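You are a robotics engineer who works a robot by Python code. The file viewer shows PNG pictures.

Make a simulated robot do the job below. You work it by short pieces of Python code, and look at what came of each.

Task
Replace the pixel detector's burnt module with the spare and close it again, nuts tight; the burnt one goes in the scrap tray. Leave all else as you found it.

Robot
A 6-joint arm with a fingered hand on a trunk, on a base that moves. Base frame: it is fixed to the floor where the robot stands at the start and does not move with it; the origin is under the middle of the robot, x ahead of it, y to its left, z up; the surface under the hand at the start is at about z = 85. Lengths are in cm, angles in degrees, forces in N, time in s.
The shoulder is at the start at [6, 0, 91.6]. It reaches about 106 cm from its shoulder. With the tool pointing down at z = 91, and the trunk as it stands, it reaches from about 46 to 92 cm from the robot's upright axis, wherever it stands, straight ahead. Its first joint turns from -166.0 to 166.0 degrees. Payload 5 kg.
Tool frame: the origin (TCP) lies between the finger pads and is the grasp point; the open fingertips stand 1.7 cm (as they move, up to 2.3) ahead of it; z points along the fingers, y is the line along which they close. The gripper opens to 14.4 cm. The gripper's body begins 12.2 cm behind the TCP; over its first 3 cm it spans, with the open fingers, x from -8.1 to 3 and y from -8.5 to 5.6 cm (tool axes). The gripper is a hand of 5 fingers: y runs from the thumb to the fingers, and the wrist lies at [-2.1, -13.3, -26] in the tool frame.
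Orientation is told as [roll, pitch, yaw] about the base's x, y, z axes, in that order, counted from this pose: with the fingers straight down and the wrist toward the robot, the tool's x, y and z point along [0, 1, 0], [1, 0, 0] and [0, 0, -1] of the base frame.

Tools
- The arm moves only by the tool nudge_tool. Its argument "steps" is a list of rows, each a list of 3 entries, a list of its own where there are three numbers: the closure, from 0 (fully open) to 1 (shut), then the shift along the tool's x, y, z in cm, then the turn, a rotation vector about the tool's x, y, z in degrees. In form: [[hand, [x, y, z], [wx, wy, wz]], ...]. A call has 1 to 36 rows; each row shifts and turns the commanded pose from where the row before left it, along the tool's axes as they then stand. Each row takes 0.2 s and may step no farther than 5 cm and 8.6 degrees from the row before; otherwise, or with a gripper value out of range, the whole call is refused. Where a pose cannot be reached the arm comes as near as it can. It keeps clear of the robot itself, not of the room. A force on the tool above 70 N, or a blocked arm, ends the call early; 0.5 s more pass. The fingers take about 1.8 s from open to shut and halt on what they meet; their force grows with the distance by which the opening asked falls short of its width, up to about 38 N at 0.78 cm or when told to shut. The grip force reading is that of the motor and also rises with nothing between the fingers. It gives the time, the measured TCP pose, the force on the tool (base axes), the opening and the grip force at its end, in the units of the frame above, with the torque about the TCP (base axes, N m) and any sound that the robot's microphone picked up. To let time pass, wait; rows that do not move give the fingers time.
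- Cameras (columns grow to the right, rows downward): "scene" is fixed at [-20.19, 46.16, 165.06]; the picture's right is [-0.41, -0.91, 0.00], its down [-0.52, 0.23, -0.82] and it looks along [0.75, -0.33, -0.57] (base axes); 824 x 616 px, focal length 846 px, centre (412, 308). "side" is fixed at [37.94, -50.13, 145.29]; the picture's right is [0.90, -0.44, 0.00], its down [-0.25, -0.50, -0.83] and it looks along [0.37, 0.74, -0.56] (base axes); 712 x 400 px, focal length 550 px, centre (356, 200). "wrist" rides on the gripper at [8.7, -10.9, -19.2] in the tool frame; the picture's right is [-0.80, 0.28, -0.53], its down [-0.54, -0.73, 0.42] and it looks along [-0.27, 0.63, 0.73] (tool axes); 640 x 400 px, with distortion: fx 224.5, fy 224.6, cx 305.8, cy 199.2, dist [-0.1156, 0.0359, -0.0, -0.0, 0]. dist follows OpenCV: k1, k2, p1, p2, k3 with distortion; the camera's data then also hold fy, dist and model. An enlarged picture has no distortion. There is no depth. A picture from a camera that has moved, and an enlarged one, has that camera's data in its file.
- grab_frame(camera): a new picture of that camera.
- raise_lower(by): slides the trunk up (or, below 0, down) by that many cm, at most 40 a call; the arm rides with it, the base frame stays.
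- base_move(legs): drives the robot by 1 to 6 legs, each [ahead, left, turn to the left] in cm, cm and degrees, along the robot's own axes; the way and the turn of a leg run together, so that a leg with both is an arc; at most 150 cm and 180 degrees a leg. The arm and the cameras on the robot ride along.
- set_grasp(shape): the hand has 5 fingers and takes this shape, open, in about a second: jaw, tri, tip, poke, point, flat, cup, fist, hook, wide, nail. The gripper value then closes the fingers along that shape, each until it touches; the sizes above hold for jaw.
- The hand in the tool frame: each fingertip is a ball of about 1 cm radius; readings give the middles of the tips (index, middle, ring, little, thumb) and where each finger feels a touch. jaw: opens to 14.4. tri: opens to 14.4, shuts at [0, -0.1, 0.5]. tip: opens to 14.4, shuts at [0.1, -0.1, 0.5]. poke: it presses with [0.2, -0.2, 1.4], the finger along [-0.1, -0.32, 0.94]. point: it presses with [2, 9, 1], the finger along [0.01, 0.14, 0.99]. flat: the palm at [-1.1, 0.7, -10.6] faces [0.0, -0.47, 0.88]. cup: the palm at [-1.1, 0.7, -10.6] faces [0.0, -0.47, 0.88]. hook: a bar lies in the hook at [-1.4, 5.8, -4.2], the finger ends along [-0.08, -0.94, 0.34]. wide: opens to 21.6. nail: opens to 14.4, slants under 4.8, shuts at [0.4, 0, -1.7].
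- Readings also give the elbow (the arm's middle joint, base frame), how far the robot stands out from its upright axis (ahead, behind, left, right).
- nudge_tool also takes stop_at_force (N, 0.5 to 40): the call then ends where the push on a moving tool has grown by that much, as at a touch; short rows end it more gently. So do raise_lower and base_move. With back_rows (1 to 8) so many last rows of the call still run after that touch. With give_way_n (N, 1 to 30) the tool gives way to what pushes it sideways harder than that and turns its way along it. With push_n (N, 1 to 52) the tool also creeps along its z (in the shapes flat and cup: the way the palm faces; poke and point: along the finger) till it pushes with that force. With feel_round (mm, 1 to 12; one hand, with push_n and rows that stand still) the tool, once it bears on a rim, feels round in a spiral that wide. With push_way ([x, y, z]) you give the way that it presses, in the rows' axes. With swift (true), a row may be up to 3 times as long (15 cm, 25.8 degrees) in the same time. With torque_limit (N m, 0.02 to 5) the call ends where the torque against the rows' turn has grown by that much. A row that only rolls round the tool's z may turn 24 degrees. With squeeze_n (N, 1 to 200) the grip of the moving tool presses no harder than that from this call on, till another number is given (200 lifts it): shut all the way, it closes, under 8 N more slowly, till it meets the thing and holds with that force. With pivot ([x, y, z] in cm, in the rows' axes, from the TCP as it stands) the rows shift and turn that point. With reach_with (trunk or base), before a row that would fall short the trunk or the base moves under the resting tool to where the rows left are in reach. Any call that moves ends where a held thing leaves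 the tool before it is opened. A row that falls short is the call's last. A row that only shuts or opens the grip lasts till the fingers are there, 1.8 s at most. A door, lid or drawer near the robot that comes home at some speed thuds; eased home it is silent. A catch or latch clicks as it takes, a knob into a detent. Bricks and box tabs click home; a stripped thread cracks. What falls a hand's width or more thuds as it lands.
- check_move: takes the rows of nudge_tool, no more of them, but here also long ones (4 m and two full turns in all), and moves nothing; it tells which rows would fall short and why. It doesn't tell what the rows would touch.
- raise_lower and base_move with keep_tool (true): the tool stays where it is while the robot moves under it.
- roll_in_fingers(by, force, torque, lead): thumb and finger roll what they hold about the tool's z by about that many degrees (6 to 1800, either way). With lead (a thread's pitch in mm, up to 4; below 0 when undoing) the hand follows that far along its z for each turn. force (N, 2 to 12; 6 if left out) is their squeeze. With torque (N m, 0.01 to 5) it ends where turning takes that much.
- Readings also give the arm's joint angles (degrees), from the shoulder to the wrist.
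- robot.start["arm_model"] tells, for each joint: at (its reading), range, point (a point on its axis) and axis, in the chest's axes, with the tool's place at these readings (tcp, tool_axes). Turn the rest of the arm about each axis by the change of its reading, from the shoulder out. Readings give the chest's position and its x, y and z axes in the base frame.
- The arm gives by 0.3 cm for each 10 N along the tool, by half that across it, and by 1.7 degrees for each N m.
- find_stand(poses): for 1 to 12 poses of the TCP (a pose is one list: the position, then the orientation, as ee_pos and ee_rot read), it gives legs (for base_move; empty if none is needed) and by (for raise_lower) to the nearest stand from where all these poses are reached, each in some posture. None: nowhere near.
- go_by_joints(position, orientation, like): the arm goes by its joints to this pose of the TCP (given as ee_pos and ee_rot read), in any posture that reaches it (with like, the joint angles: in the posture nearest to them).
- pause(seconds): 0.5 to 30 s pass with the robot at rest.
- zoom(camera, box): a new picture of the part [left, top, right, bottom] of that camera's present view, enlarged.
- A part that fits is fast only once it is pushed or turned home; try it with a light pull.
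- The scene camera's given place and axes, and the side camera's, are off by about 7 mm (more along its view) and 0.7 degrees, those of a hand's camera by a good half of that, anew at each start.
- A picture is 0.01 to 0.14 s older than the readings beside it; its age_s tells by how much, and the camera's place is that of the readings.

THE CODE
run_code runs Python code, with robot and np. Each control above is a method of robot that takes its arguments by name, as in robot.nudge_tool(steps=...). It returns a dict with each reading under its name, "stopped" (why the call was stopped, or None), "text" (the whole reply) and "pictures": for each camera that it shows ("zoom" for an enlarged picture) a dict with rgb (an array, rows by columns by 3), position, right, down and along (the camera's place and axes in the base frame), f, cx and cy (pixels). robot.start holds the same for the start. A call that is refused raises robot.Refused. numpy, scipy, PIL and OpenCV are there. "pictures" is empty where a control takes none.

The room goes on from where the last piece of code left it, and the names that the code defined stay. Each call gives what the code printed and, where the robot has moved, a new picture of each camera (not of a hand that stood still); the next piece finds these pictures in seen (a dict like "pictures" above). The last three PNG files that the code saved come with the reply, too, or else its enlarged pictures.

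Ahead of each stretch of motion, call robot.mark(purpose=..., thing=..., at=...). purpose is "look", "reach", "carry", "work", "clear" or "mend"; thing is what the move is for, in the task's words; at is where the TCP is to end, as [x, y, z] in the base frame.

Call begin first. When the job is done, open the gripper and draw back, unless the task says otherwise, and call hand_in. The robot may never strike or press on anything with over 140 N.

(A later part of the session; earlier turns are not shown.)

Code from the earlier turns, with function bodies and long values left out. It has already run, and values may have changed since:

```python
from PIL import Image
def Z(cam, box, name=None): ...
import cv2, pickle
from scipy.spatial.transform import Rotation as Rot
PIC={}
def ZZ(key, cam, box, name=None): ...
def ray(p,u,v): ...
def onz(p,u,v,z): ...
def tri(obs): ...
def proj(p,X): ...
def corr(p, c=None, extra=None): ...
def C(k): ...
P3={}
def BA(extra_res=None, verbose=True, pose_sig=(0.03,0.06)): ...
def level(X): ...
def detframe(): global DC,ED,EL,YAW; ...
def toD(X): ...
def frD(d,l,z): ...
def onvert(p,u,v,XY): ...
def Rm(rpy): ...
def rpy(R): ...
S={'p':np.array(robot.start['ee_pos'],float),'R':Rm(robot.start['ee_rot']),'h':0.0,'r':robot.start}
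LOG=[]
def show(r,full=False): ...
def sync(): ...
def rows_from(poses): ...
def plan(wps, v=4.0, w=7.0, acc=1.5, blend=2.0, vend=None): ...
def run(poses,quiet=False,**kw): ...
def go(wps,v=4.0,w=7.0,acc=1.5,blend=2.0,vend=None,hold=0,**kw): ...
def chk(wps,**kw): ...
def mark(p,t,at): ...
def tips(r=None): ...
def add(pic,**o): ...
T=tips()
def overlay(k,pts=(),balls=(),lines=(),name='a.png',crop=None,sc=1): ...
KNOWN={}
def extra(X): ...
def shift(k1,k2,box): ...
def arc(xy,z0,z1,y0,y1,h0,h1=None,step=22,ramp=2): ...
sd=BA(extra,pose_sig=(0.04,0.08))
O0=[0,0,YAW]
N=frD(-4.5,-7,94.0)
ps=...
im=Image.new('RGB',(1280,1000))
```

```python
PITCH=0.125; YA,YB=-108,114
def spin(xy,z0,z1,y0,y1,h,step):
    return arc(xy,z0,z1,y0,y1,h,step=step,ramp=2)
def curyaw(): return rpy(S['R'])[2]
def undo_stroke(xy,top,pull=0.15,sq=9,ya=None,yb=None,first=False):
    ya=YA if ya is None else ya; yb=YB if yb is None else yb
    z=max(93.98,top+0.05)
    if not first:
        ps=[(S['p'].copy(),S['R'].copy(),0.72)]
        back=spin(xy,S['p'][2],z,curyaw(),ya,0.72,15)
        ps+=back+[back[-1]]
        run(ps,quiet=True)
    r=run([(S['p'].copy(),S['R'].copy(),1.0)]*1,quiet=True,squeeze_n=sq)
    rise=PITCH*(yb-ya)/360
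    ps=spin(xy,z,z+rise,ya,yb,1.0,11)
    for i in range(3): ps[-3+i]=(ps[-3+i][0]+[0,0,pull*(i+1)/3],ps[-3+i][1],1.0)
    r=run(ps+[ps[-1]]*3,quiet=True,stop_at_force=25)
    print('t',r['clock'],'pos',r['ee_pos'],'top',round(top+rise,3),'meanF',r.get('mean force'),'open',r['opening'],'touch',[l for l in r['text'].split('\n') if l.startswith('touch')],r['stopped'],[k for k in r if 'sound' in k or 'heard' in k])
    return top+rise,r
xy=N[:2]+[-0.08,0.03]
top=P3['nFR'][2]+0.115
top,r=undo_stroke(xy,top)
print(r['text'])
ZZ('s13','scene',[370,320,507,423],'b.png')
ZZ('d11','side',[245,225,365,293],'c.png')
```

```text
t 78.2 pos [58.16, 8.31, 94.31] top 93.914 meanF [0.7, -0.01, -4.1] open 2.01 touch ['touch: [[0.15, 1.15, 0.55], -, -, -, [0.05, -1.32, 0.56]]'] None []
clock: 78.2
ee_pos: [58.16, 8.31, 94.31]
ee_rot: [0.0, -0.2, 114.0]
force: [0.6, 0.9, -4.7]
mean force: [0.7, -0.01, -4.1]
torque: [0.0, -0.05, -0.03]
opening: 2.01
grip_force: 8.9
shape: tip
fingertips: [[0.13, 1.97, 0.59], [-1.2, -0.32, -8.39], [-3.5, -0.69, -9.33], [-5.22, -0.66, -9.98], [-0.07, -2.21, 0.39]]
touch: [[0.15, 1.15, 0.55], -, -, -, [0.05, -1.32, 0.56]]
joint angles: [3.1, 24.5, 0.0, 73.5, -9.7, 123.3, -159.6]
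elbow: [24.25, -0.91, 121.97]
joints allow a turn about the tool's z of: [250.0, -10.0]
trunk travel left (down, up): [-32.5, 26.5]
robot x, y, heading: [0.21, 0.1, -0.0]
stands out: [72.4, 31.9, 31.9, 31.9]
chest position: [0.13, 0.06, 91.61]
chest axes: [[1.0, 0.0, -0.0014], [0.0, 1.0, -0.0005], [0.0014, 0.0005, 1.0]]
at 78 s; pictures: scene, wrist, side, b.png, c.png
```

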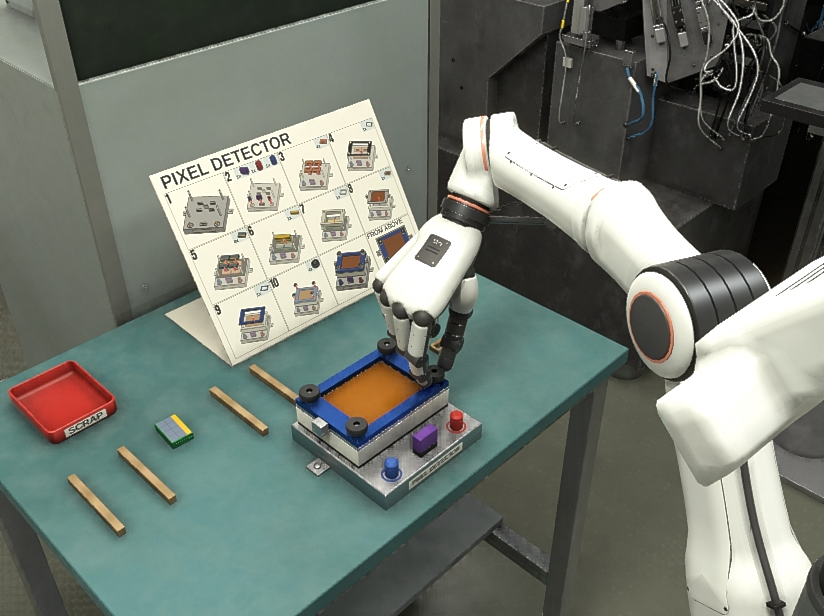

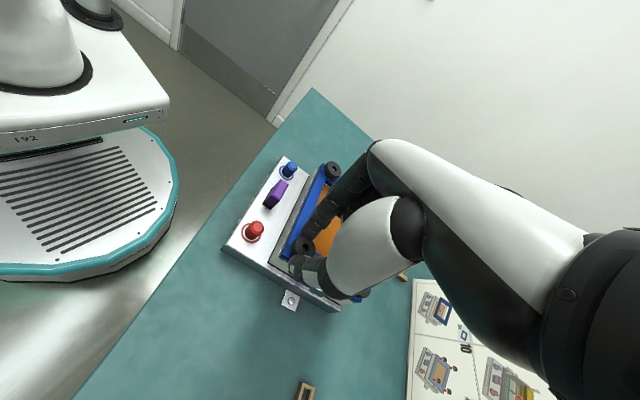

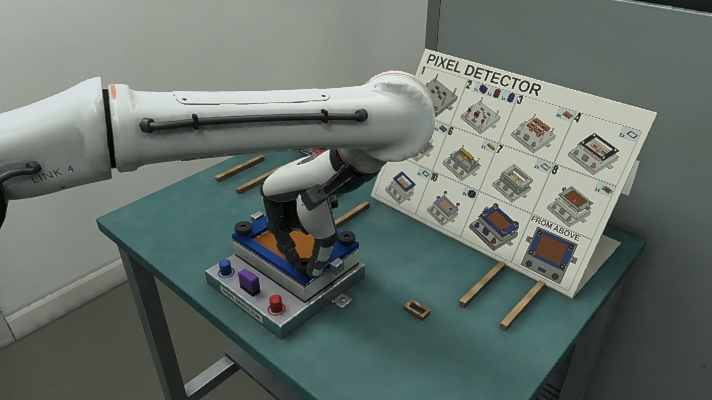

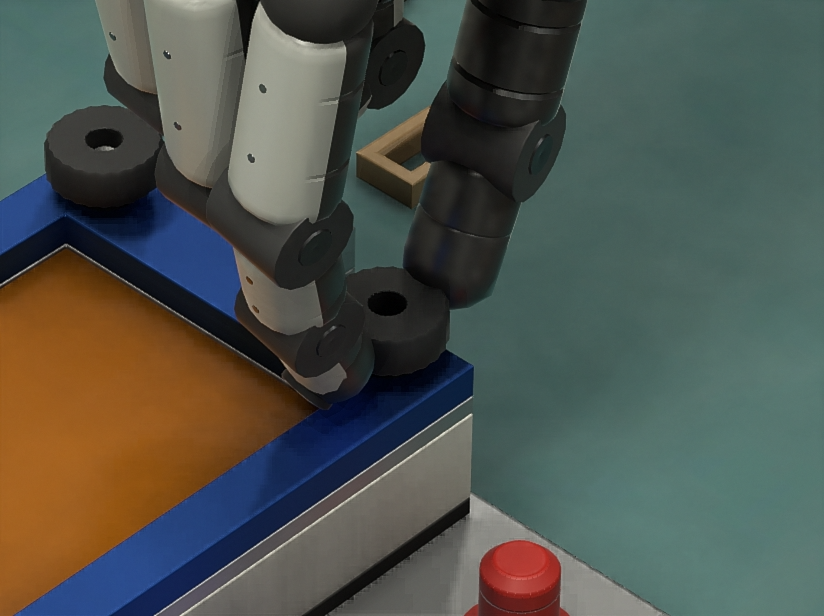

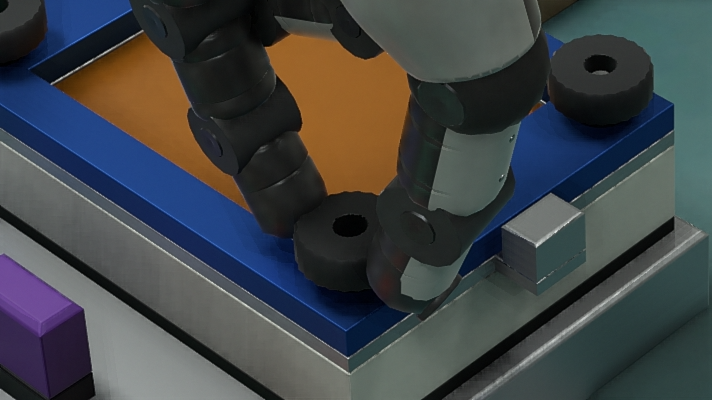

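```python
def hole(cam,X,name=None):
    # centre of the nut's dark bore near X, from a sharp enlargement; returns the top's height above the same axis
    base=corr(dict(robot.start['pictures'][cam],cam=cam)); u,v=proj(base,X)
    w,h=(137,103) if cam=='scene' else (120,68)
    p=ZZ('tmp_'+cam,cam,[int(u-w/2),int(v-h/2),int(u-w/2)+w,int(v-h/2)+h],name); q=corr(p)
    u,v=proj(q,X); g=cv2.GaussianBlur(cv2.cvtColor(p['rgb'],cv2.COLOR_RGB2GRAY).astype(np.float32),(0,0),0.8)
    s=q['f']/((X-q['position'])@q['along']); el=abs(ray(q,u,v)[1][2]); a=0.41*s; b=a*el
    t=np.linspace(np.pi,2*np.pi,40); best=[]
    from scipy.ndimage import map_coordinates as mc
    for du in np.arange(-6,6.1,0.5):
        for dv in np.arange(-14,14.1,0.25):
            o=mc(g,[v+dv+(b+2)*np.sin(t),u+du+(a+2)*np.cos(t)],order=1); i=mc(g,[v+dv+(b-2)*np.sin(t),u+du+(a-2)*np.cos(t)],order=1)
            best.append((np.mean(np.clip(o-i,-15,25)),du,dv))
    c,du,dv=max(best); return round(float(onvert(q,u+du,v+dv,X)[2]),3),round(float(c),1),du
print(hole('scene',np.r_[P3['nFR'][:2],top]),hole('side',np.r_[P3['nFR'][:2],top]),hole('scene',P3['nBR']),hole('side',P3['nBR']))
for i in range(4):
    top,r=undo_stroke(xy,top)
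    print(hole('scene',np.r_[P3['nFR'][:2],top],'a.png'),hole('side',np.r_[P3['nFR'][:2],top],'b.png'))
    if r['stopped'] or r['mean force'][2]>-1.5: break
```

```text
(93.956, 24.9, np.float64(-0.5)) (93.904, 23.3, np.float64(0.5)) (93.751, 25.0, np.float64(0.0)) (93.703, 25.0, np.float64(0.5))
t 90.1 pos [58.21, 8.29, 94.19] top 93.991 meanF [-2.81, -0.98, -0.41] open 1.94 touch ['touch: [[0.22, 1.34, 0.55], -, -, -, [0.14, -1.38, 0.26]]'] None []
(94.005, 23.6, np.float64(-1.0)) (93.981, 22.9, np.float64(0.5))
at 90 s; pictures: scene, wrist, side, a.png, b.png
```

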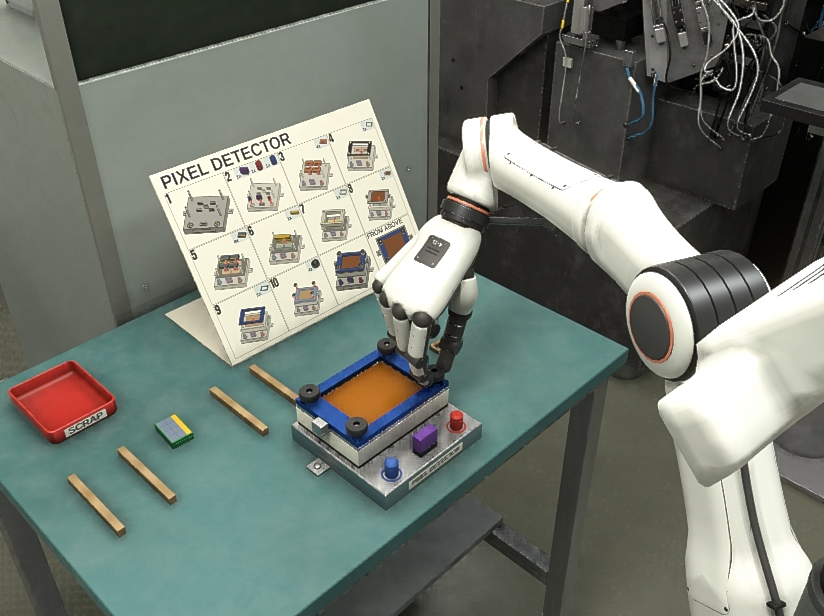

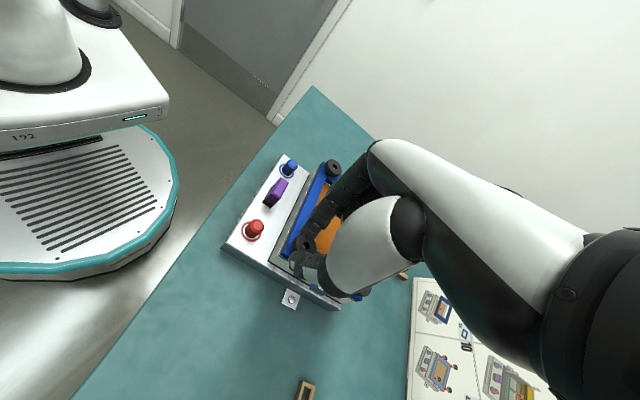

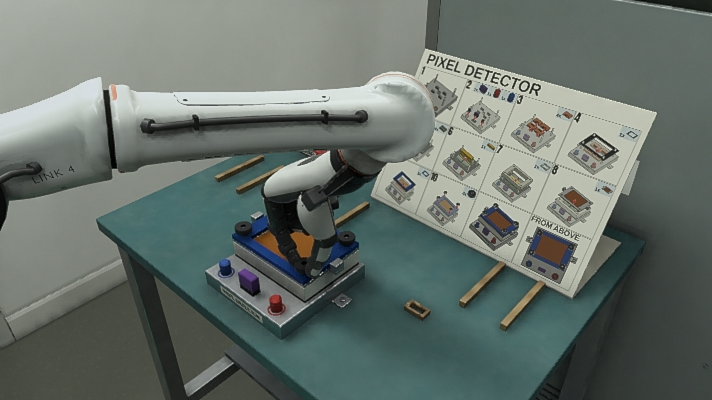

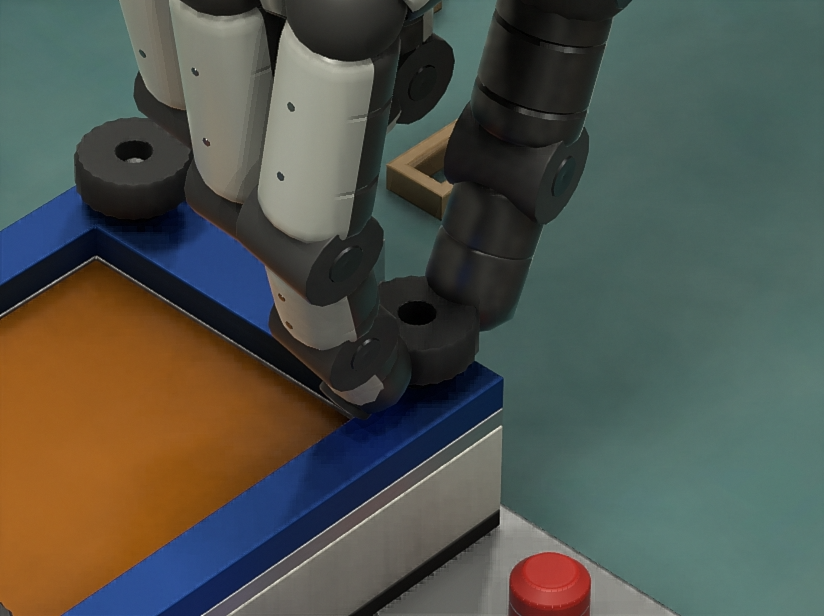

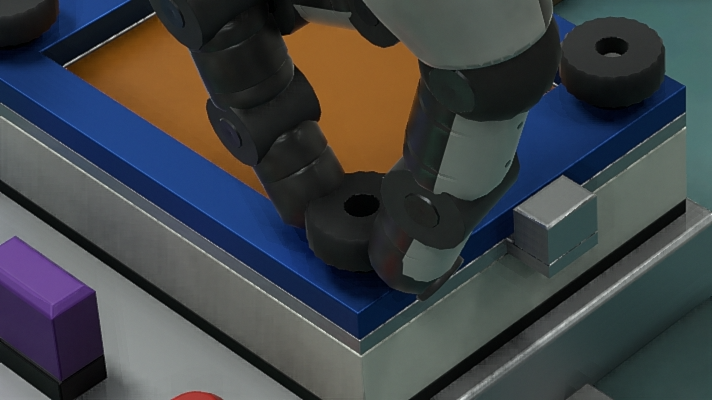

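```python
_nudge=robot.nudge_tool
def run(poses,quiet=False,**kw):
    while poses:
        part,poses=poses[:36],poses[36:]
        r=robot.nudge_tool(steps=rows_from(part),**kw)
        S['p'],S['R'],S['h']=part[-1][0].copy(),part[-1][1].copy(),float(part[-1][2])
        r['err']=np.array(r['ee_pos'])-S['p']
        if quiet and not r['stopped']: S['r']=r; LOG.append({k:v for k,v in r.items() if k!='pictures'})
        else: show(r); print('   err',r['err'])
        if r['stopped'] or 'push_n' in kw or 'give_way_n' in kw: sync()
        if r['stopped']: break
    return r
q=(S['p']+[0,0,0.15],S['R'].copy(),1.0)
r=run([q]*4)
print(hole('scene',np.r_[P3['nFR'][:2],top]),hole('side',np.r_[P3['nFR'][:2],top]))
```

```text
t 91.0 pos [58.18, 8.18, 94.03] D [-4.512 -7.024 94.03 ] rot [0.2, 0.0, 113.7] F [-0.7, 0.8, -5.4] T [0.02, 0.02, -0.03] open 1.93 grip 9.0 stopped None
   | mean force: [-0.96, 1.01, -4.32]
   | touch: [[0.24, 1.26, 0.47], -, -, -, [-0.04, -1.32, 0.27]]
   | joints allow a turn about the tool's z of: [250.0, -10.0]
   err [ 0.078 -0.056 -0.327]
(94.026, 23.9, np.float64(-1.0)) (93.989, 22.0, np.float64(0.5))
at 91 s; pictures: scene, wrist, side, 100_zoom.png, 101_zoom.png
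```

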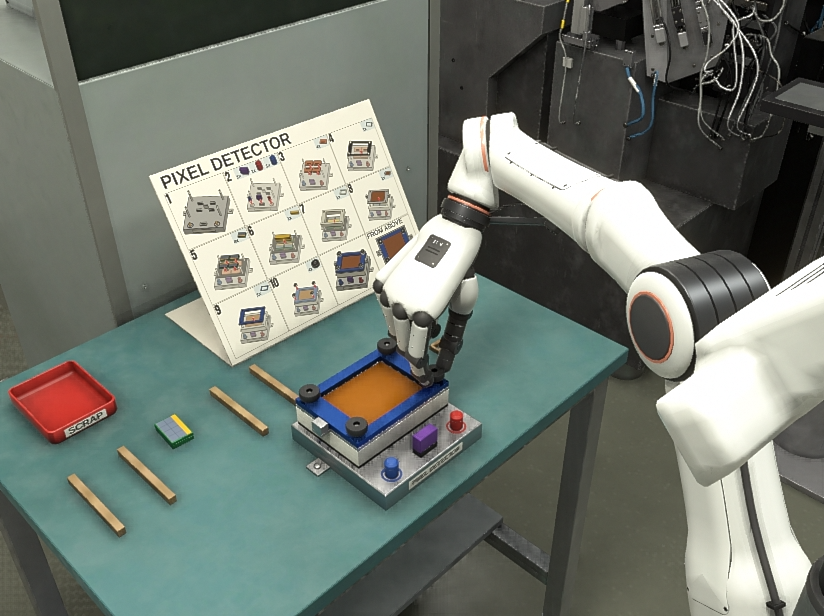

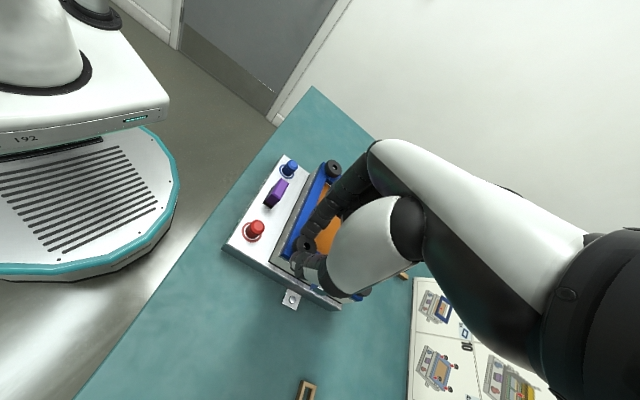

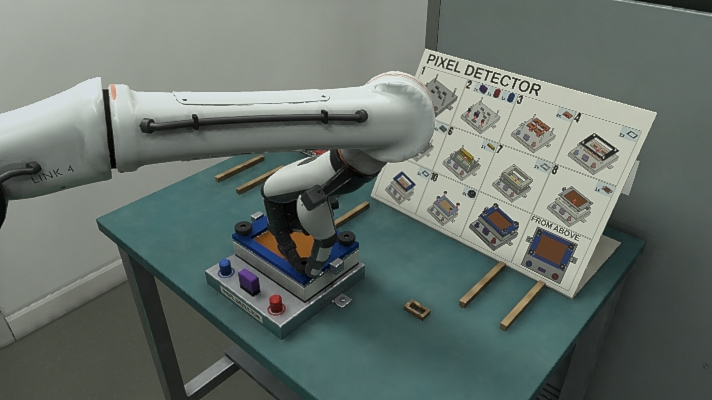

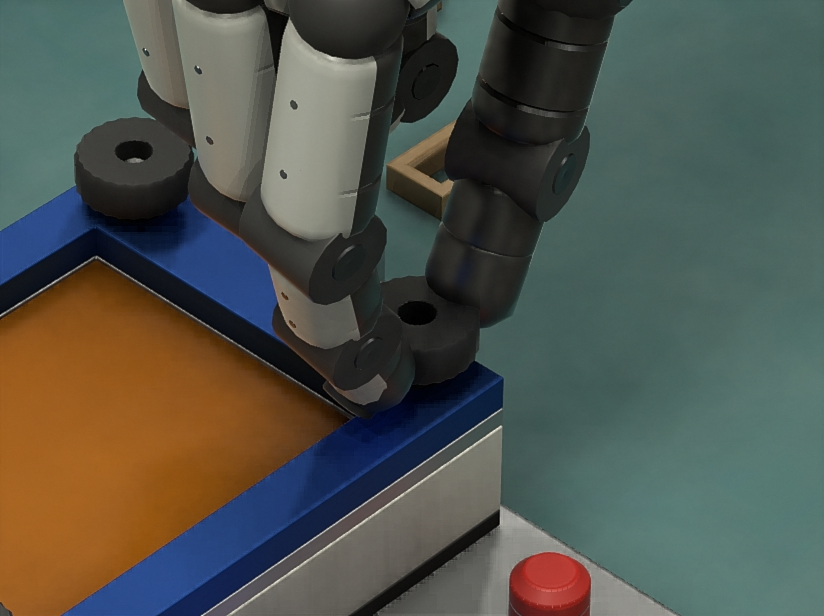

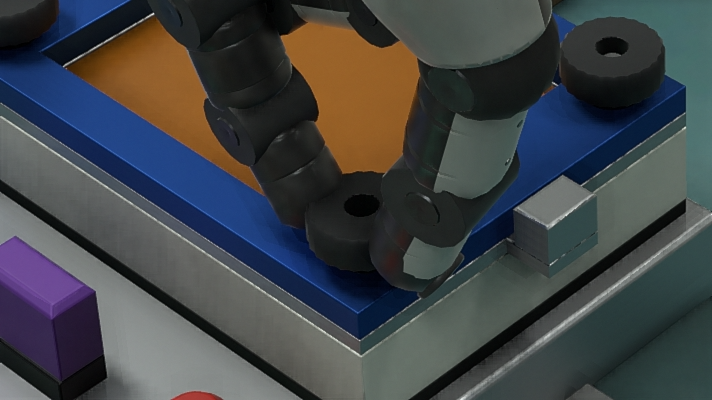

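```python
def camR(p):
    A=np.array([p['right'],p['down'],p['along']],float).T; U,_,Vt=np.linalg.svd(A); return U@Vt
data=[('w1',[52.93,-8.36,103.76],[0,0,0]),('w8',[58.54,7.99,99.26],[0.1,0.1,21.5]),('w11',[58.18,8.05,93.9],[0,-0.2,21.4]),('w12',[57.95,8.03,94.8],[-.3,-.3,18.9]),('w13',[58.27,8.23,93.77],[0.1,0,-68.4]),('w17',[58.33,8.21,94.1],[0,0,110.7])]
PIC['now']=dict(seen['wrist'],cam='wrist'); data.append(('now',S['r']['ee_pos'],S['r']['ee_rot']))
for k,p,o in data:
    R=Rm(o); print(k,R.T@(PIC[k]['position']-np.array(p)),Rot.from_matrix(R.T@camR(PIC[k])).as_rotvec(degrees=True))
for i in range(3):
    g=robot.grab_frame(camera='wrist'); print(g.keys(), g['pictures']['wrist']['position'], g.get('ee_pos'))
print(seen['wrist']['position'])
for L in LOG: print(L['clock'],L['ee_pos'],L['chest position'],L['robot x, y, heading'])
```

```text
w1 [  8.91 -10.88 -19.26] [-35.087  45.918 142.232]
w8 [  8.791 -10.889 -19.056] [-34.975  45.914 142.282]
w11 [  8.724 -10.874 -19.248] [-34.99   46.007 142.158]
w12 [  8.735 -10.796 -19.153] [-35.045  45.721 142.268]
w13 [  8.85  -10.857 -19.285] [-35.015  45.841 142.344]
w17 [  8.926 -10.834 -19.27 ] [-35.123  46.036 142.224]
now [  8.851 -10.953 -19.219] [-35.048  45.771 142.199]
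dict_keys(['stopped', 'text', 'taken', 'pictures']) [ 54.54  -5.38 113.28] None
dict_keys(['stopped', 'text', 'taken', 'pictures']) [ 54.54  -5.38 113.28] None
dict_keys(['stopped', 'text', 'taken', 'pictures']) [ 54.54  -5.38 113.28] None
[ 54.54  -5.38 113.28]
0.9 [52.92, -8.36, 103.79] [-0.05, 0.04, 91.53] [0.21, 0.1, -0.0]
3.9 [58.54, 7.99, 99.26] [-0.02, 0.07, 91.53] [0.21, 0.1, -0.0]
5.7 [58.18, 8.05, 93.9] [-0.03, 0.05, 91.53] [0.21, 0.1, -0.0]
7.0 [58.31, 8.07, 94.11] [-0.03, 0.06, 91.53] [0.21, 0.1, -0.0]
54.8 [57.95, 8.03, 94.8] [-0.02, 0.07, 91.53] [0.21, 0.1, -0.0]
57.6 [58.26, 8.26, 93.79] [0.0, 0.09, 91.53] [0.21, 0.1, -0.0]
59.5 [58.27, 8.23, 93.77] [0.0, 0.08, 91.53] [0.21, 0.1, -0.0]
64.7 [58.33, 8.21, 94.1] [-0.01, 0.07, 91.53] [0.21, 0.1, -0.0]
91.0 [58.18, 8.18, 94.03] [0.13, 0.06, 91.61] [0.21, 0.1, -0.0]
at 91 s; pictures: none, as the robot has not moved
```

```python
MOUNT=np.mean([Rm(o).T@(PIC[k]['position']-np.array(p)) for k,p,o in data],0)
MROT=Rot.from_matrix([Rm(o).T@camR(PIC[k]) for k,p,o in data]).mean().as_matrix()
def est(p=None):
    p=p or robot.grab_frame(camera='wrist')['pictures']['wrist']
    R=camR(p)@MROT.T; return np.array(p['position'])-R@MOUNT, R
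for k,p,o in data: e=est(PIC[k]); print(k,e[0],rpy(e[1]),p)
top=94.0
for i in range(4):
    top,r=undo_stroke(xy,top,pull=0.22)
    h1=hole('scene',np.r_[P3['nFR'][:2],top+0.1],'a.png');h2=hole('side',np.r_[P3['nFR'][:2],top+0.1],'b.png')
    e=est(); print(h1,h2,'est-cmd',e[0]-S['p'],rpy(e[1]))
    if r['stopped'] or (h1[0]+h2[0])/2>top+0.1 or r['mean force'][2]>-1.0: break
```

```text
w1 [ 52.928  -8.287 103.817] [-0.025 -0.032 -0.01 ] [52.93, -8.36, 103.76]
w8 [58.527  7.967 99.094] [ 0.161  0.096 21.49 ] [58.54, 7.99, 99.26]
w11 [58.24   7.99  93.946] [ 0.025 -0.278 21.487] [58.18, 8.05, 93.9]
w12 [58.015  7.941 94.723] [-0.333 -0.182 18.888] [57.95, 8.03, 94.8]
w13 [58.287  8.251 93.827] [  0.143   0.041 -68.475] [58.27, 8.23, 93.77]
w17 [58.223  8.247 94.184] [ -0.021  -0.124 110.675] [58.33, 8.21, 94.1]
now [58.207  8.079 94.029] [  0.15    0.079 113.745] [58.18, 8.18, 94.03]
t 104.2 pos [58.06, 8.31, 94.2] top 94.077 meanF [0.34, 2.82, -1.11] open 1.71 touch ['touch: [[0.13, 1.24, 0.61], -, -, -, [-0.13, -1.43, 0.43]]'] None []
(94.098, 23.4, np.float64(-1.0)) (94.058, 23.2, np.float64(0.5)) est-cmd [ 0.081 -0.077 -0.208] [  0.409  -0.128 113.946]
t 117.0 pos [58.14, 8.12, 94.3] top 94.154 meanF [-0.37, 0.75, -2.69] open 2.39 touch ['touch: [[0.1, 1.32, 0.45], -, -, -, [-0.07, -1.3, 0.42]]'] None []
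(94.168, 25.0, np.float64(-1.0)) (94.149, 23.6, np.float64(1.0)) est-cmd [ 0.002 -0.003 -0.194] [  0.267  -0.181 113.756]
t 129.8 pos [58.13, 8.23, 94.35] top 94.231 meanF [0.0, 0.1, 0.39] open 2.18 touch ['touch: [[-0.01, 1.31, 0.64], -, -, -, [-0.03, -1.3, 0.4]]'] None []
(94.396, 25.0, np.float64(1.0)) (94.34, 23.4, np.float64(-0.5)) est-cmd [ 0.089 -0.073 -0.044] [  0.07   -0.213 113.498]
at 130 s; pictures: scene, wrist, side, a.png, b.png
```

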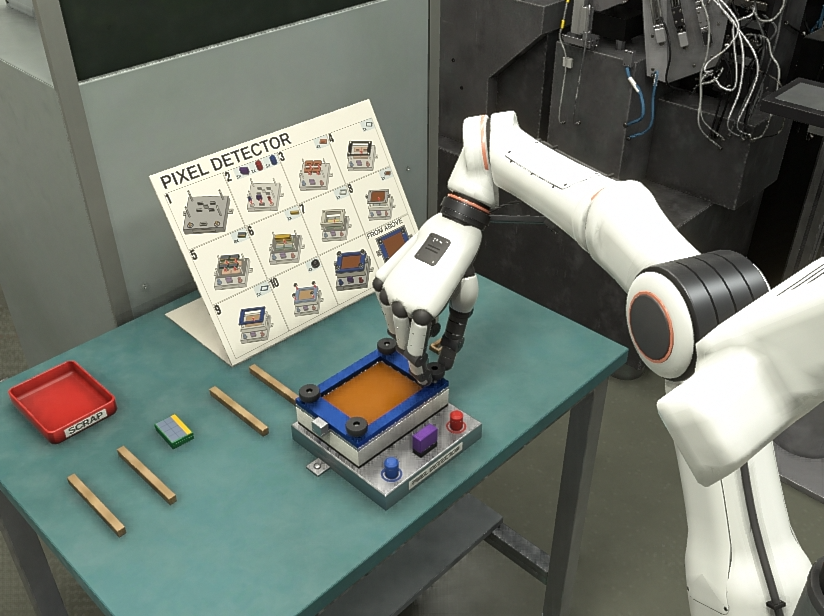

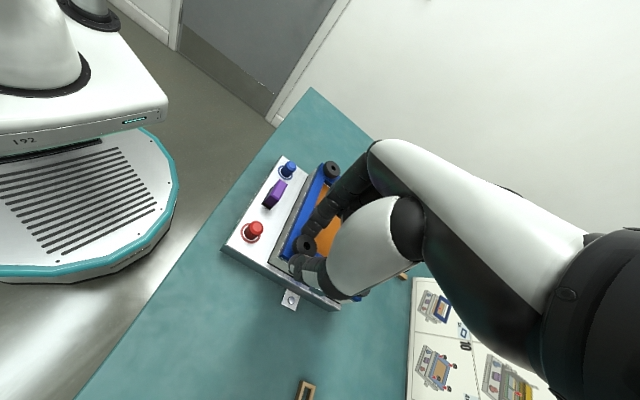

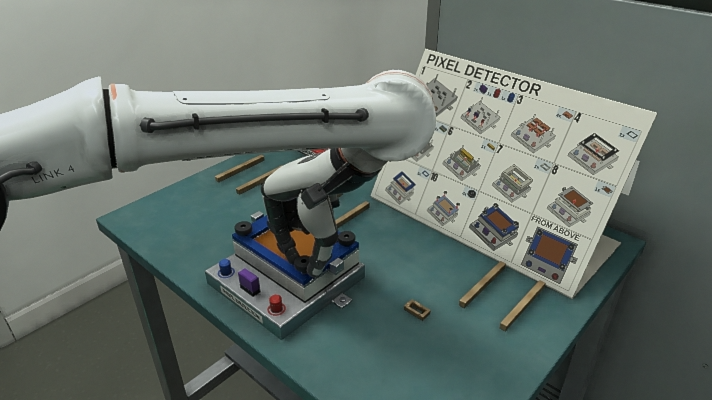

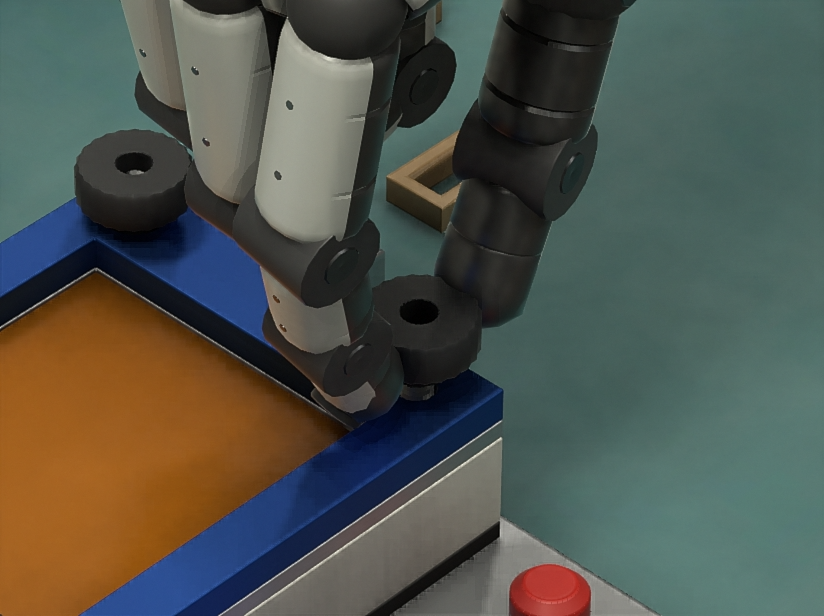

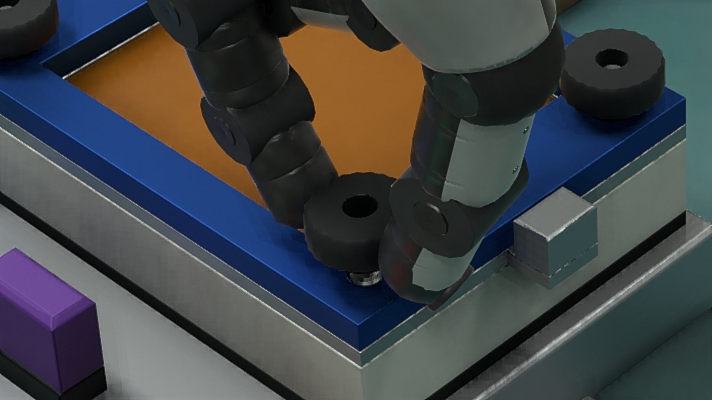

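```python
TZ=85.06
SPOT={'FR':(-10,-15),'BR':(-10,-20),'BL':(-3,-20),'FL':(-3,-15)}
def sync():
    e=est(); S['p']=(np.array(S['r']['ee_pos'],float)+e[0])/2
    S['R']=Rot.from_matrix([Rm(S['r']['ee_rot']),e[1]]).mean().as_matrix()
def park_nut(k):
    d,l=SPOT[k]; mark('carry','nut',frD(d,l,TZ+1.78))
    p=S['p'].copy(); y=curyaw()
    via=frD(d,l,96.3); via[:2]=via[:2]+(p[:2]-via[:2])*min(0.5,2.0/np.linalg.norm(p[:2]-via[:2]))
    return go([(p+[0,0,2.8],None,None),(via+[0,0,0.9],[0,0,YAW+12],None),(frD(d,l,90),O0,None),(frD(d,l,TZ+1.78),O0,None)],w=8.3,acc=0.9,vend=0.5,blend=1.5,hold=2)
r=park_nut('FR')
print(est())
ZZ('w18','wrist',[245,205,365,285],'a.png')
ZZ('s14','scene',[370,320,507,423],'b.png')
ZZ('d12','side',[290,300,410,368],'c.png')
```

```text
t 134.8 pos [56.02, -1.2, 86.8] D [ -9.98  -14.945  86.8  ] rot [0.2, -0.2, 21.6] F [-0.6, -1.1, 0.6] T [-0.03, -0.02, 0.03] open 2.2 grip 8.8 stopped None
   | mean force: [-0.58, 0.03, 1.02]
   | touch: [[0.14, 1.36, 0.73], -, -, -, [0.03, -1.44, 0.39]]
   | joints allow a turn about the tool's z of: [10.0, -90.0]
   err [-0.002  0.058 -0.04 ]
(array([55.847, -1.346, 86.819]), array([[-0.369,  0.929,  0.001],
       [ 0.929,  0.369,  0.002],
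       [ 0.001,  0.002, -1.   ]]))
at 135 s; pictures: scene, wrist, side, a.png, b.png, c.png
```

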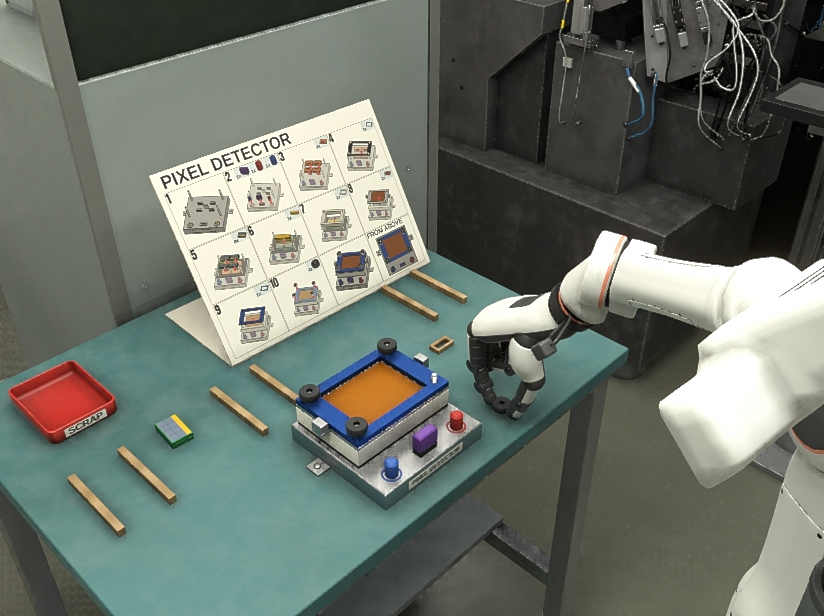

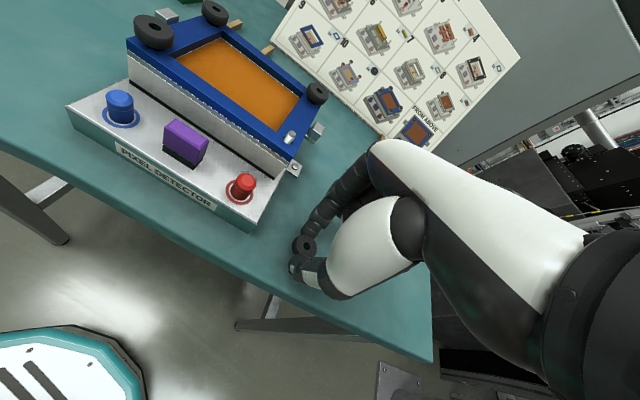

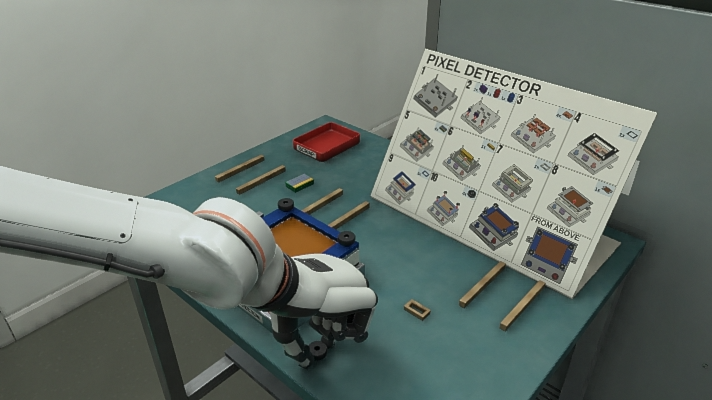

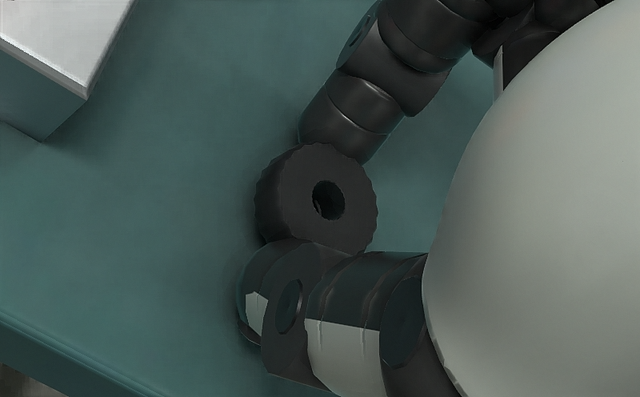

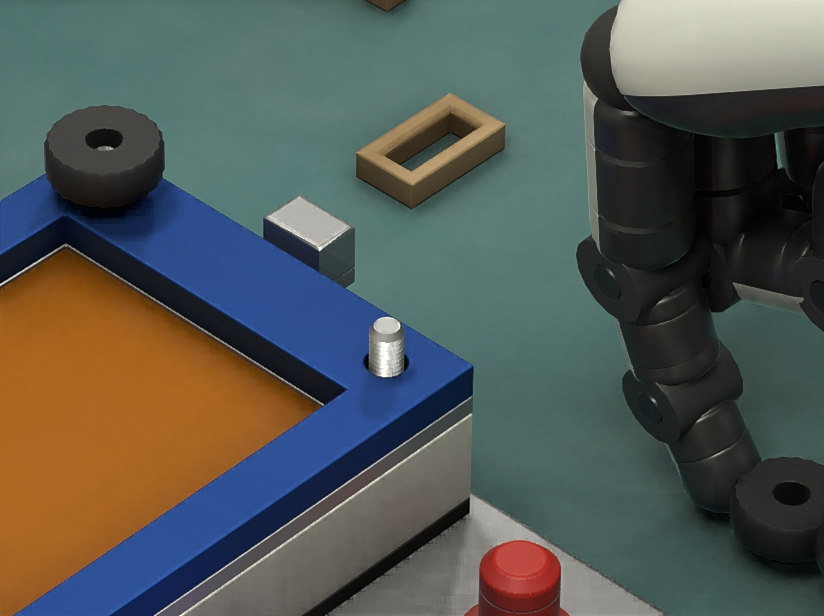

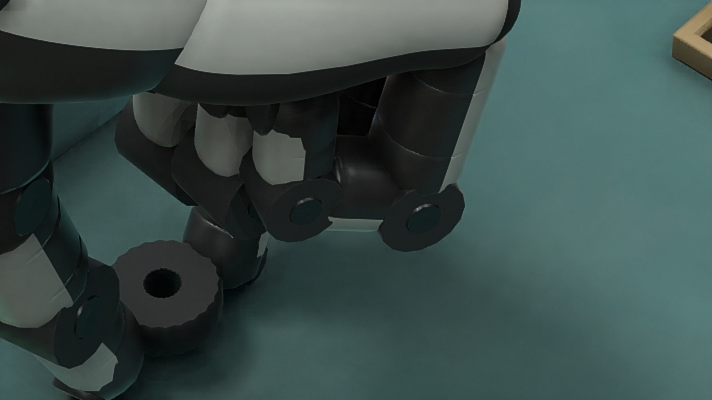

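```python
NUT={'FR':(-4.5,-7),'BR':(4.5,-7),'BL':(4.5,7),'FL':(-4.5,7)}
def longrows(poses): return rows_from(poses)
for k in ['BR','BL','FL','FR']:
    P=frD(*NUT[k],94.0)
    for sg in (-1,1):
        ys=[YAW+sg*a for a in np.arange(30,171,10)]
        ps=[(P+[0,0,5],Rm(O0),0.72),(P,Rm(O0),0.72)]+[(P,Rm([0,0,y]),0.72) for y in ys]
        t=robot.check_move(steps=rows_from(ps))['text'].split('\n')[0]
        import re
        m=re.search(r'row (\d+)',t)
        print(k,sg,(ys[int(m.group(1))-3] if m else None),t[:170])
```

```text
BR -1 -128.34859210663188 would fall short: row 15, 16, 17 (row 15: joint 5 at its end (1 is at the shoulder); short by 0.3 cm and 12.0 degrees; the last pose is in reach with the trunk moved by 1
BR 1 131.65140789336812 would fall short: row 11, 12, 13, 14, 15, 16, 17 (row 11: joint 6 at its end (1 is at the shoulder); short by 0.1 cm and 9.0 degrees; the last pose is in reach with the t
BL -1 -108.34859210663188 would fall short: row 13, 14, 15, 16, 17 (row 13: joint 5 at its end (1 is at the shoulder); short by 0.1 cm and 4.0 degrees; the last pose is in reach with the trunk mov
BL 1 141.65140789336812 would fall short: row 12, 13, 14, 15, 16, 17 (row 12: joint 6 at its end (1 is at the shoulder); short by 0.2 cm and 5.0 degrees; the last pose is in reach with the trunk
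FL -1 -138.34859210663188 would fall short: row 16, 17 (row 16: joint 5 at its end (1 is at the shoulder); short by 0.3 cm and 11.0 degrees; the last pose is in reach with the trunk moved by 5.0 c
FL 1 151.65140789336812 would fall short: row 13, 14, 15, 16, 17 (row 13: joint 6 at its end (1 is at the shoulder); short by 0.2 cm and 11.0 degrees; the last pose is in reach with the trunk mo
FR -1 -148.34859210663188 would fall short: row 17 (row 17: joint 5 at its end (1 is at the shoulder); short by 0.2 cm and 10.0 degrees; the last pose is in reach with the trunk moved by 5.0 cm; w
FR 1 131.65140789336812 would fall short: row 11, 12, 13, 14, 15, 16, 17 (row 11: joint 6 at its end (1 is at the shoulder); short by 0.2 cm and 7.0 degrees; the last pose is in reach with the t
at 135 s; pictures: scene, wrist, side
```

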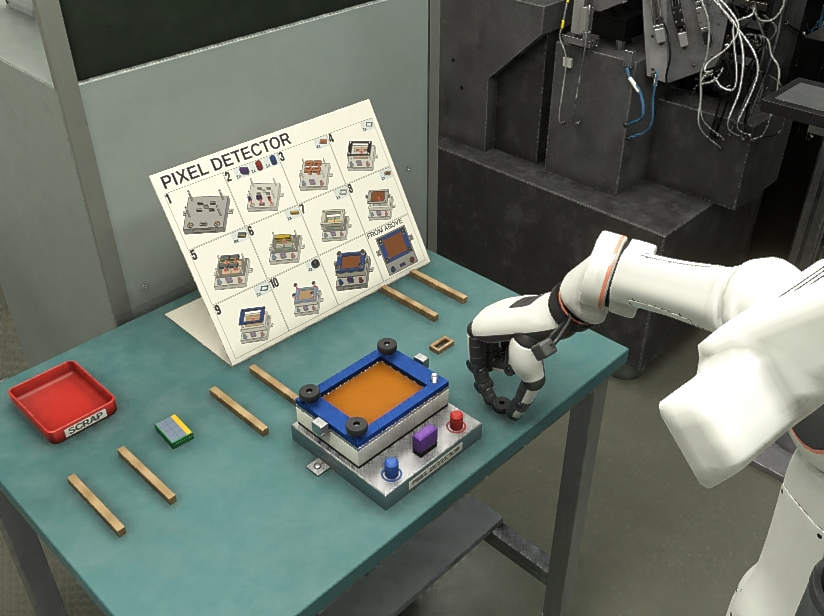

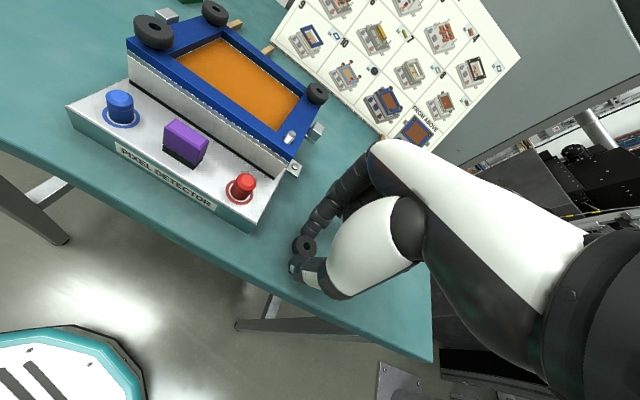

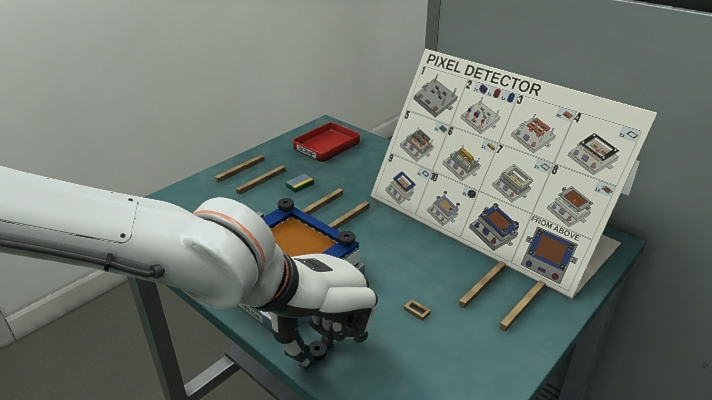

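```python
RANGE={'FR':(-120,116),'BR':(-108,116),'BL':(-97,128),'FL':(-116,130)}
def to_nut(k,z=93.95):
    P=frD(*NUT[k],z); ya=RANGE[k][0]
    mark('clear','nut',S['p']+[0,0,6])
    run([(S['p'].copy(),S['R'].copy(),0.72)],quiet=True)
    mark('reach','nut',P)
    p=S['p'].copy(); y=curyaw()
    r=go([(p+[0,0,3],None,None),(p+[0,0,11.5],[0,0,y-20],None),(P+[0,0,4],[0,0,ya+8],None),(P+[0,0,2.5],[0,0,ya],None),(P,None,None)],w=8.3,acc=1.2,vend=0.6,blend=1.5,hold=2)
    return P,r
P,r=to_nut('BR')
print(est()[0]-S['p'])
r=run([(S['p'].copy(),S['R'].copy(),1.0)]*3,squeeze_n=13)
ZZ('w19','wrist',[245,205,365,285],'a.png')
print(hole('scene',P3['nBR'],'b.png'),hole('side',P3['nBR'],'c.png'))
```

```text
t 137.0 pos [55.96, -1.19, 86.69] D [-10.032 -14.914  86.69 ] rot [0.2, -0.2, 21.6] F [0.1, 0.5, -0.2] T [0.02, 0.01, -0.02] open 3.46 grip 8.7 stopped stopped in row 1: the held thing left the tool; the commanded pose is now the measured one
   | joints allow a turn about the tool's z of: [10.0, -90.0]
   | stopped in row 1: the held thing left the tool; the commanded pose is now the measured one
   err [-10.587 -12.717  -7.26 ]
[ 0.056  0.01  -0.073]
t 138.5 pos [55.96, -1.19, 86.73] D [-10.032 -14.914  86.73 ] rot [0.2, -0.2, 21.6] F [0.1, 0.3, 1.0] T [-0.01, -0.01, 0.02] open 2.82 grip 13.2 stopped None
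   | mean force: [0.0, -0.03, 0.18]
   | touch: [[0.1, 1.3, 0.54], -, -, -, [-0.07, -1.28, 0.36]]
   | joints allow a turn about the tool's z of: [10.0, -90.0]
   err [0.054 0.06  0.006]
(93.736, 25.0, np.float64(0.5)) (93.711, 25.0, np.float64(1.0))
at 139 s; pictures: scene, wrist, side, a.png, b.png, c.png
```

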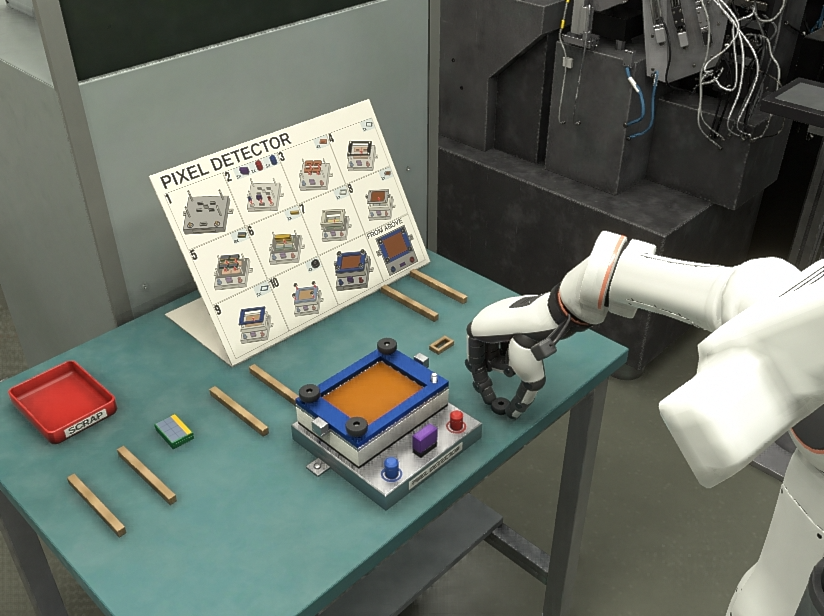

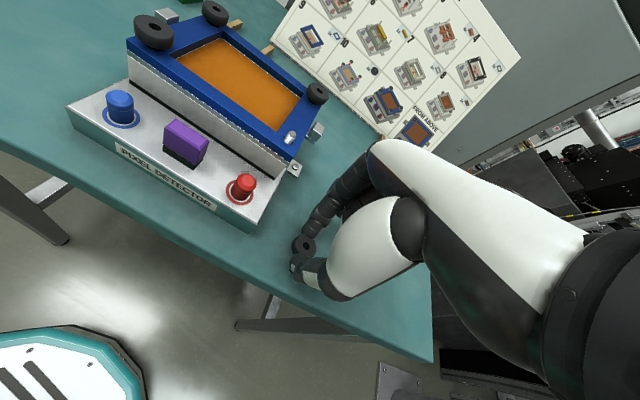

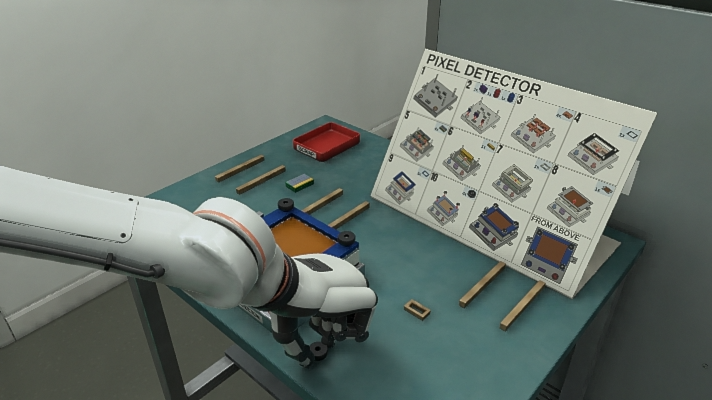

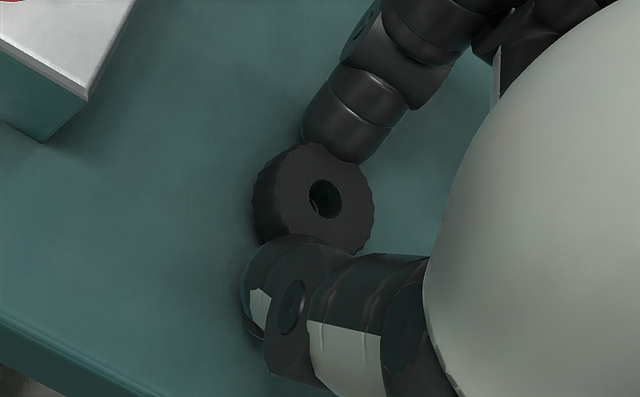

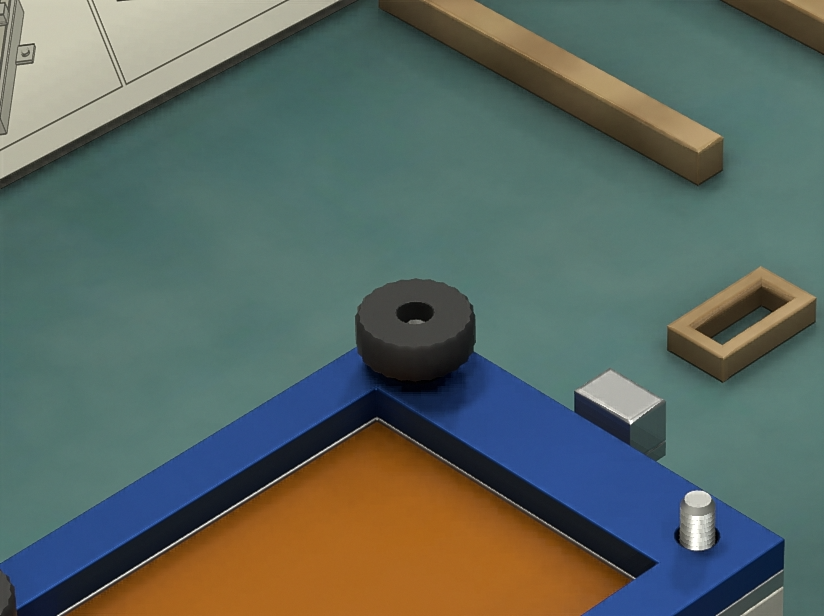

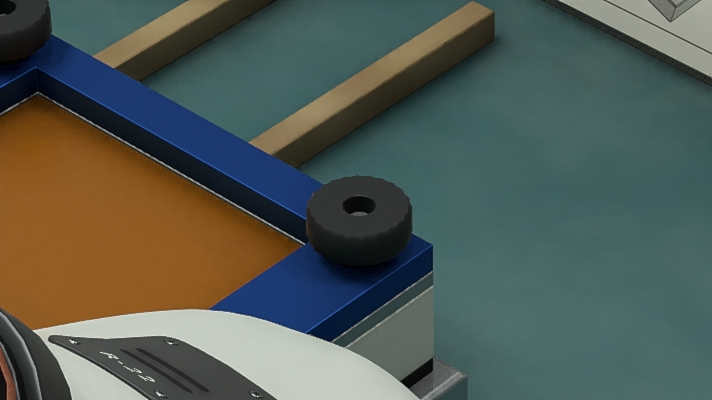

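```python
class Halt(Exception): pass
def must(r):
    if r['stopped']: raise Halt(r['stopped'])
    return r
def release_and(wps,h,**kw):
    S['h']=h; first=[(S['p'].copy(),S['R'].copy(),h)]*2
    hold=kw.pop('hold',2); ps=plan(wps,**kw)
    return must(run(first+ps+[ps[-1]]*hold))
def to_nut(k,z=93.95):
    P=frD(*NUT[k],z); ya=RANGE[k][0]
    mark('reach','nut',P)
    p=S['p'].copy(); y=curyaw()
    r=release_and([(p+[0,0,3],None,None),(p+[0,0,11.5],[0,0,y-20],None),(P+[0,0,4],[0,0,ya+8],None),(P+[0,0,2.5],[0,0,ya],None),(P,None,None)],0.71,w=8.3,acc=1.2,vend=0.6,blend=1.5)
    return P,r
P,r=to_nut('BR')
print(est()[0]-S['p'])
r=must(run([(S['p'].copy(),S['R'].copy(),1.0)]*3,squeeze_n=13))
ZZ('w19','wrist',[245,205,365,285],'a.png')
print(hole('scene',P3['nBR'],'b.png'),hole('side',P3['nBR'],'c.png'))
```

```text
t 145.4 pos [66.59, 11.63, 94.14] D [ 4.578 -6.92  94.14 ] rot [-0.1, -0.2, -108.1] F [0.2, -0.2, -0.1] T [0.0, 0.02, -0.02] open 4.15 grip 0.1 stopped None
   | mean force: [0.14, -0.18, 0.13]
   | joints allow a turn about the tool's z of: [0.0, -230.0]
   err [0.043 0.103 0.19 ]
[-0.153  0.192  0.155]
t 147.1 pos [66.55, 11.49, 94.08] D [ 4.489 -7.036 94.08 ] rot [-0.1, -0.3, -108.1] F [-0.8, -2.0, 0.3] T [0.0, 0.04, 0.03] open 2.1 grip 13.2 stopped None
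   | mean force: [-0.6, -1.11, 0.23]
   | touch: [[-0.12, 1.46, 0.64], -, -, -, [0.09, -1.44, 0.56]]
   | joints allow a turn about the tool's z of: [0.0, -230.0]
   err [ 0.003 -0.037  0.13 ]
(93.744, 25.0, np.float64(0.0)) (94.084, 3.6, np.float64(-4.5))
at 147 s; pictures: scene, wrist, side, a.png, b.png, c.png
```

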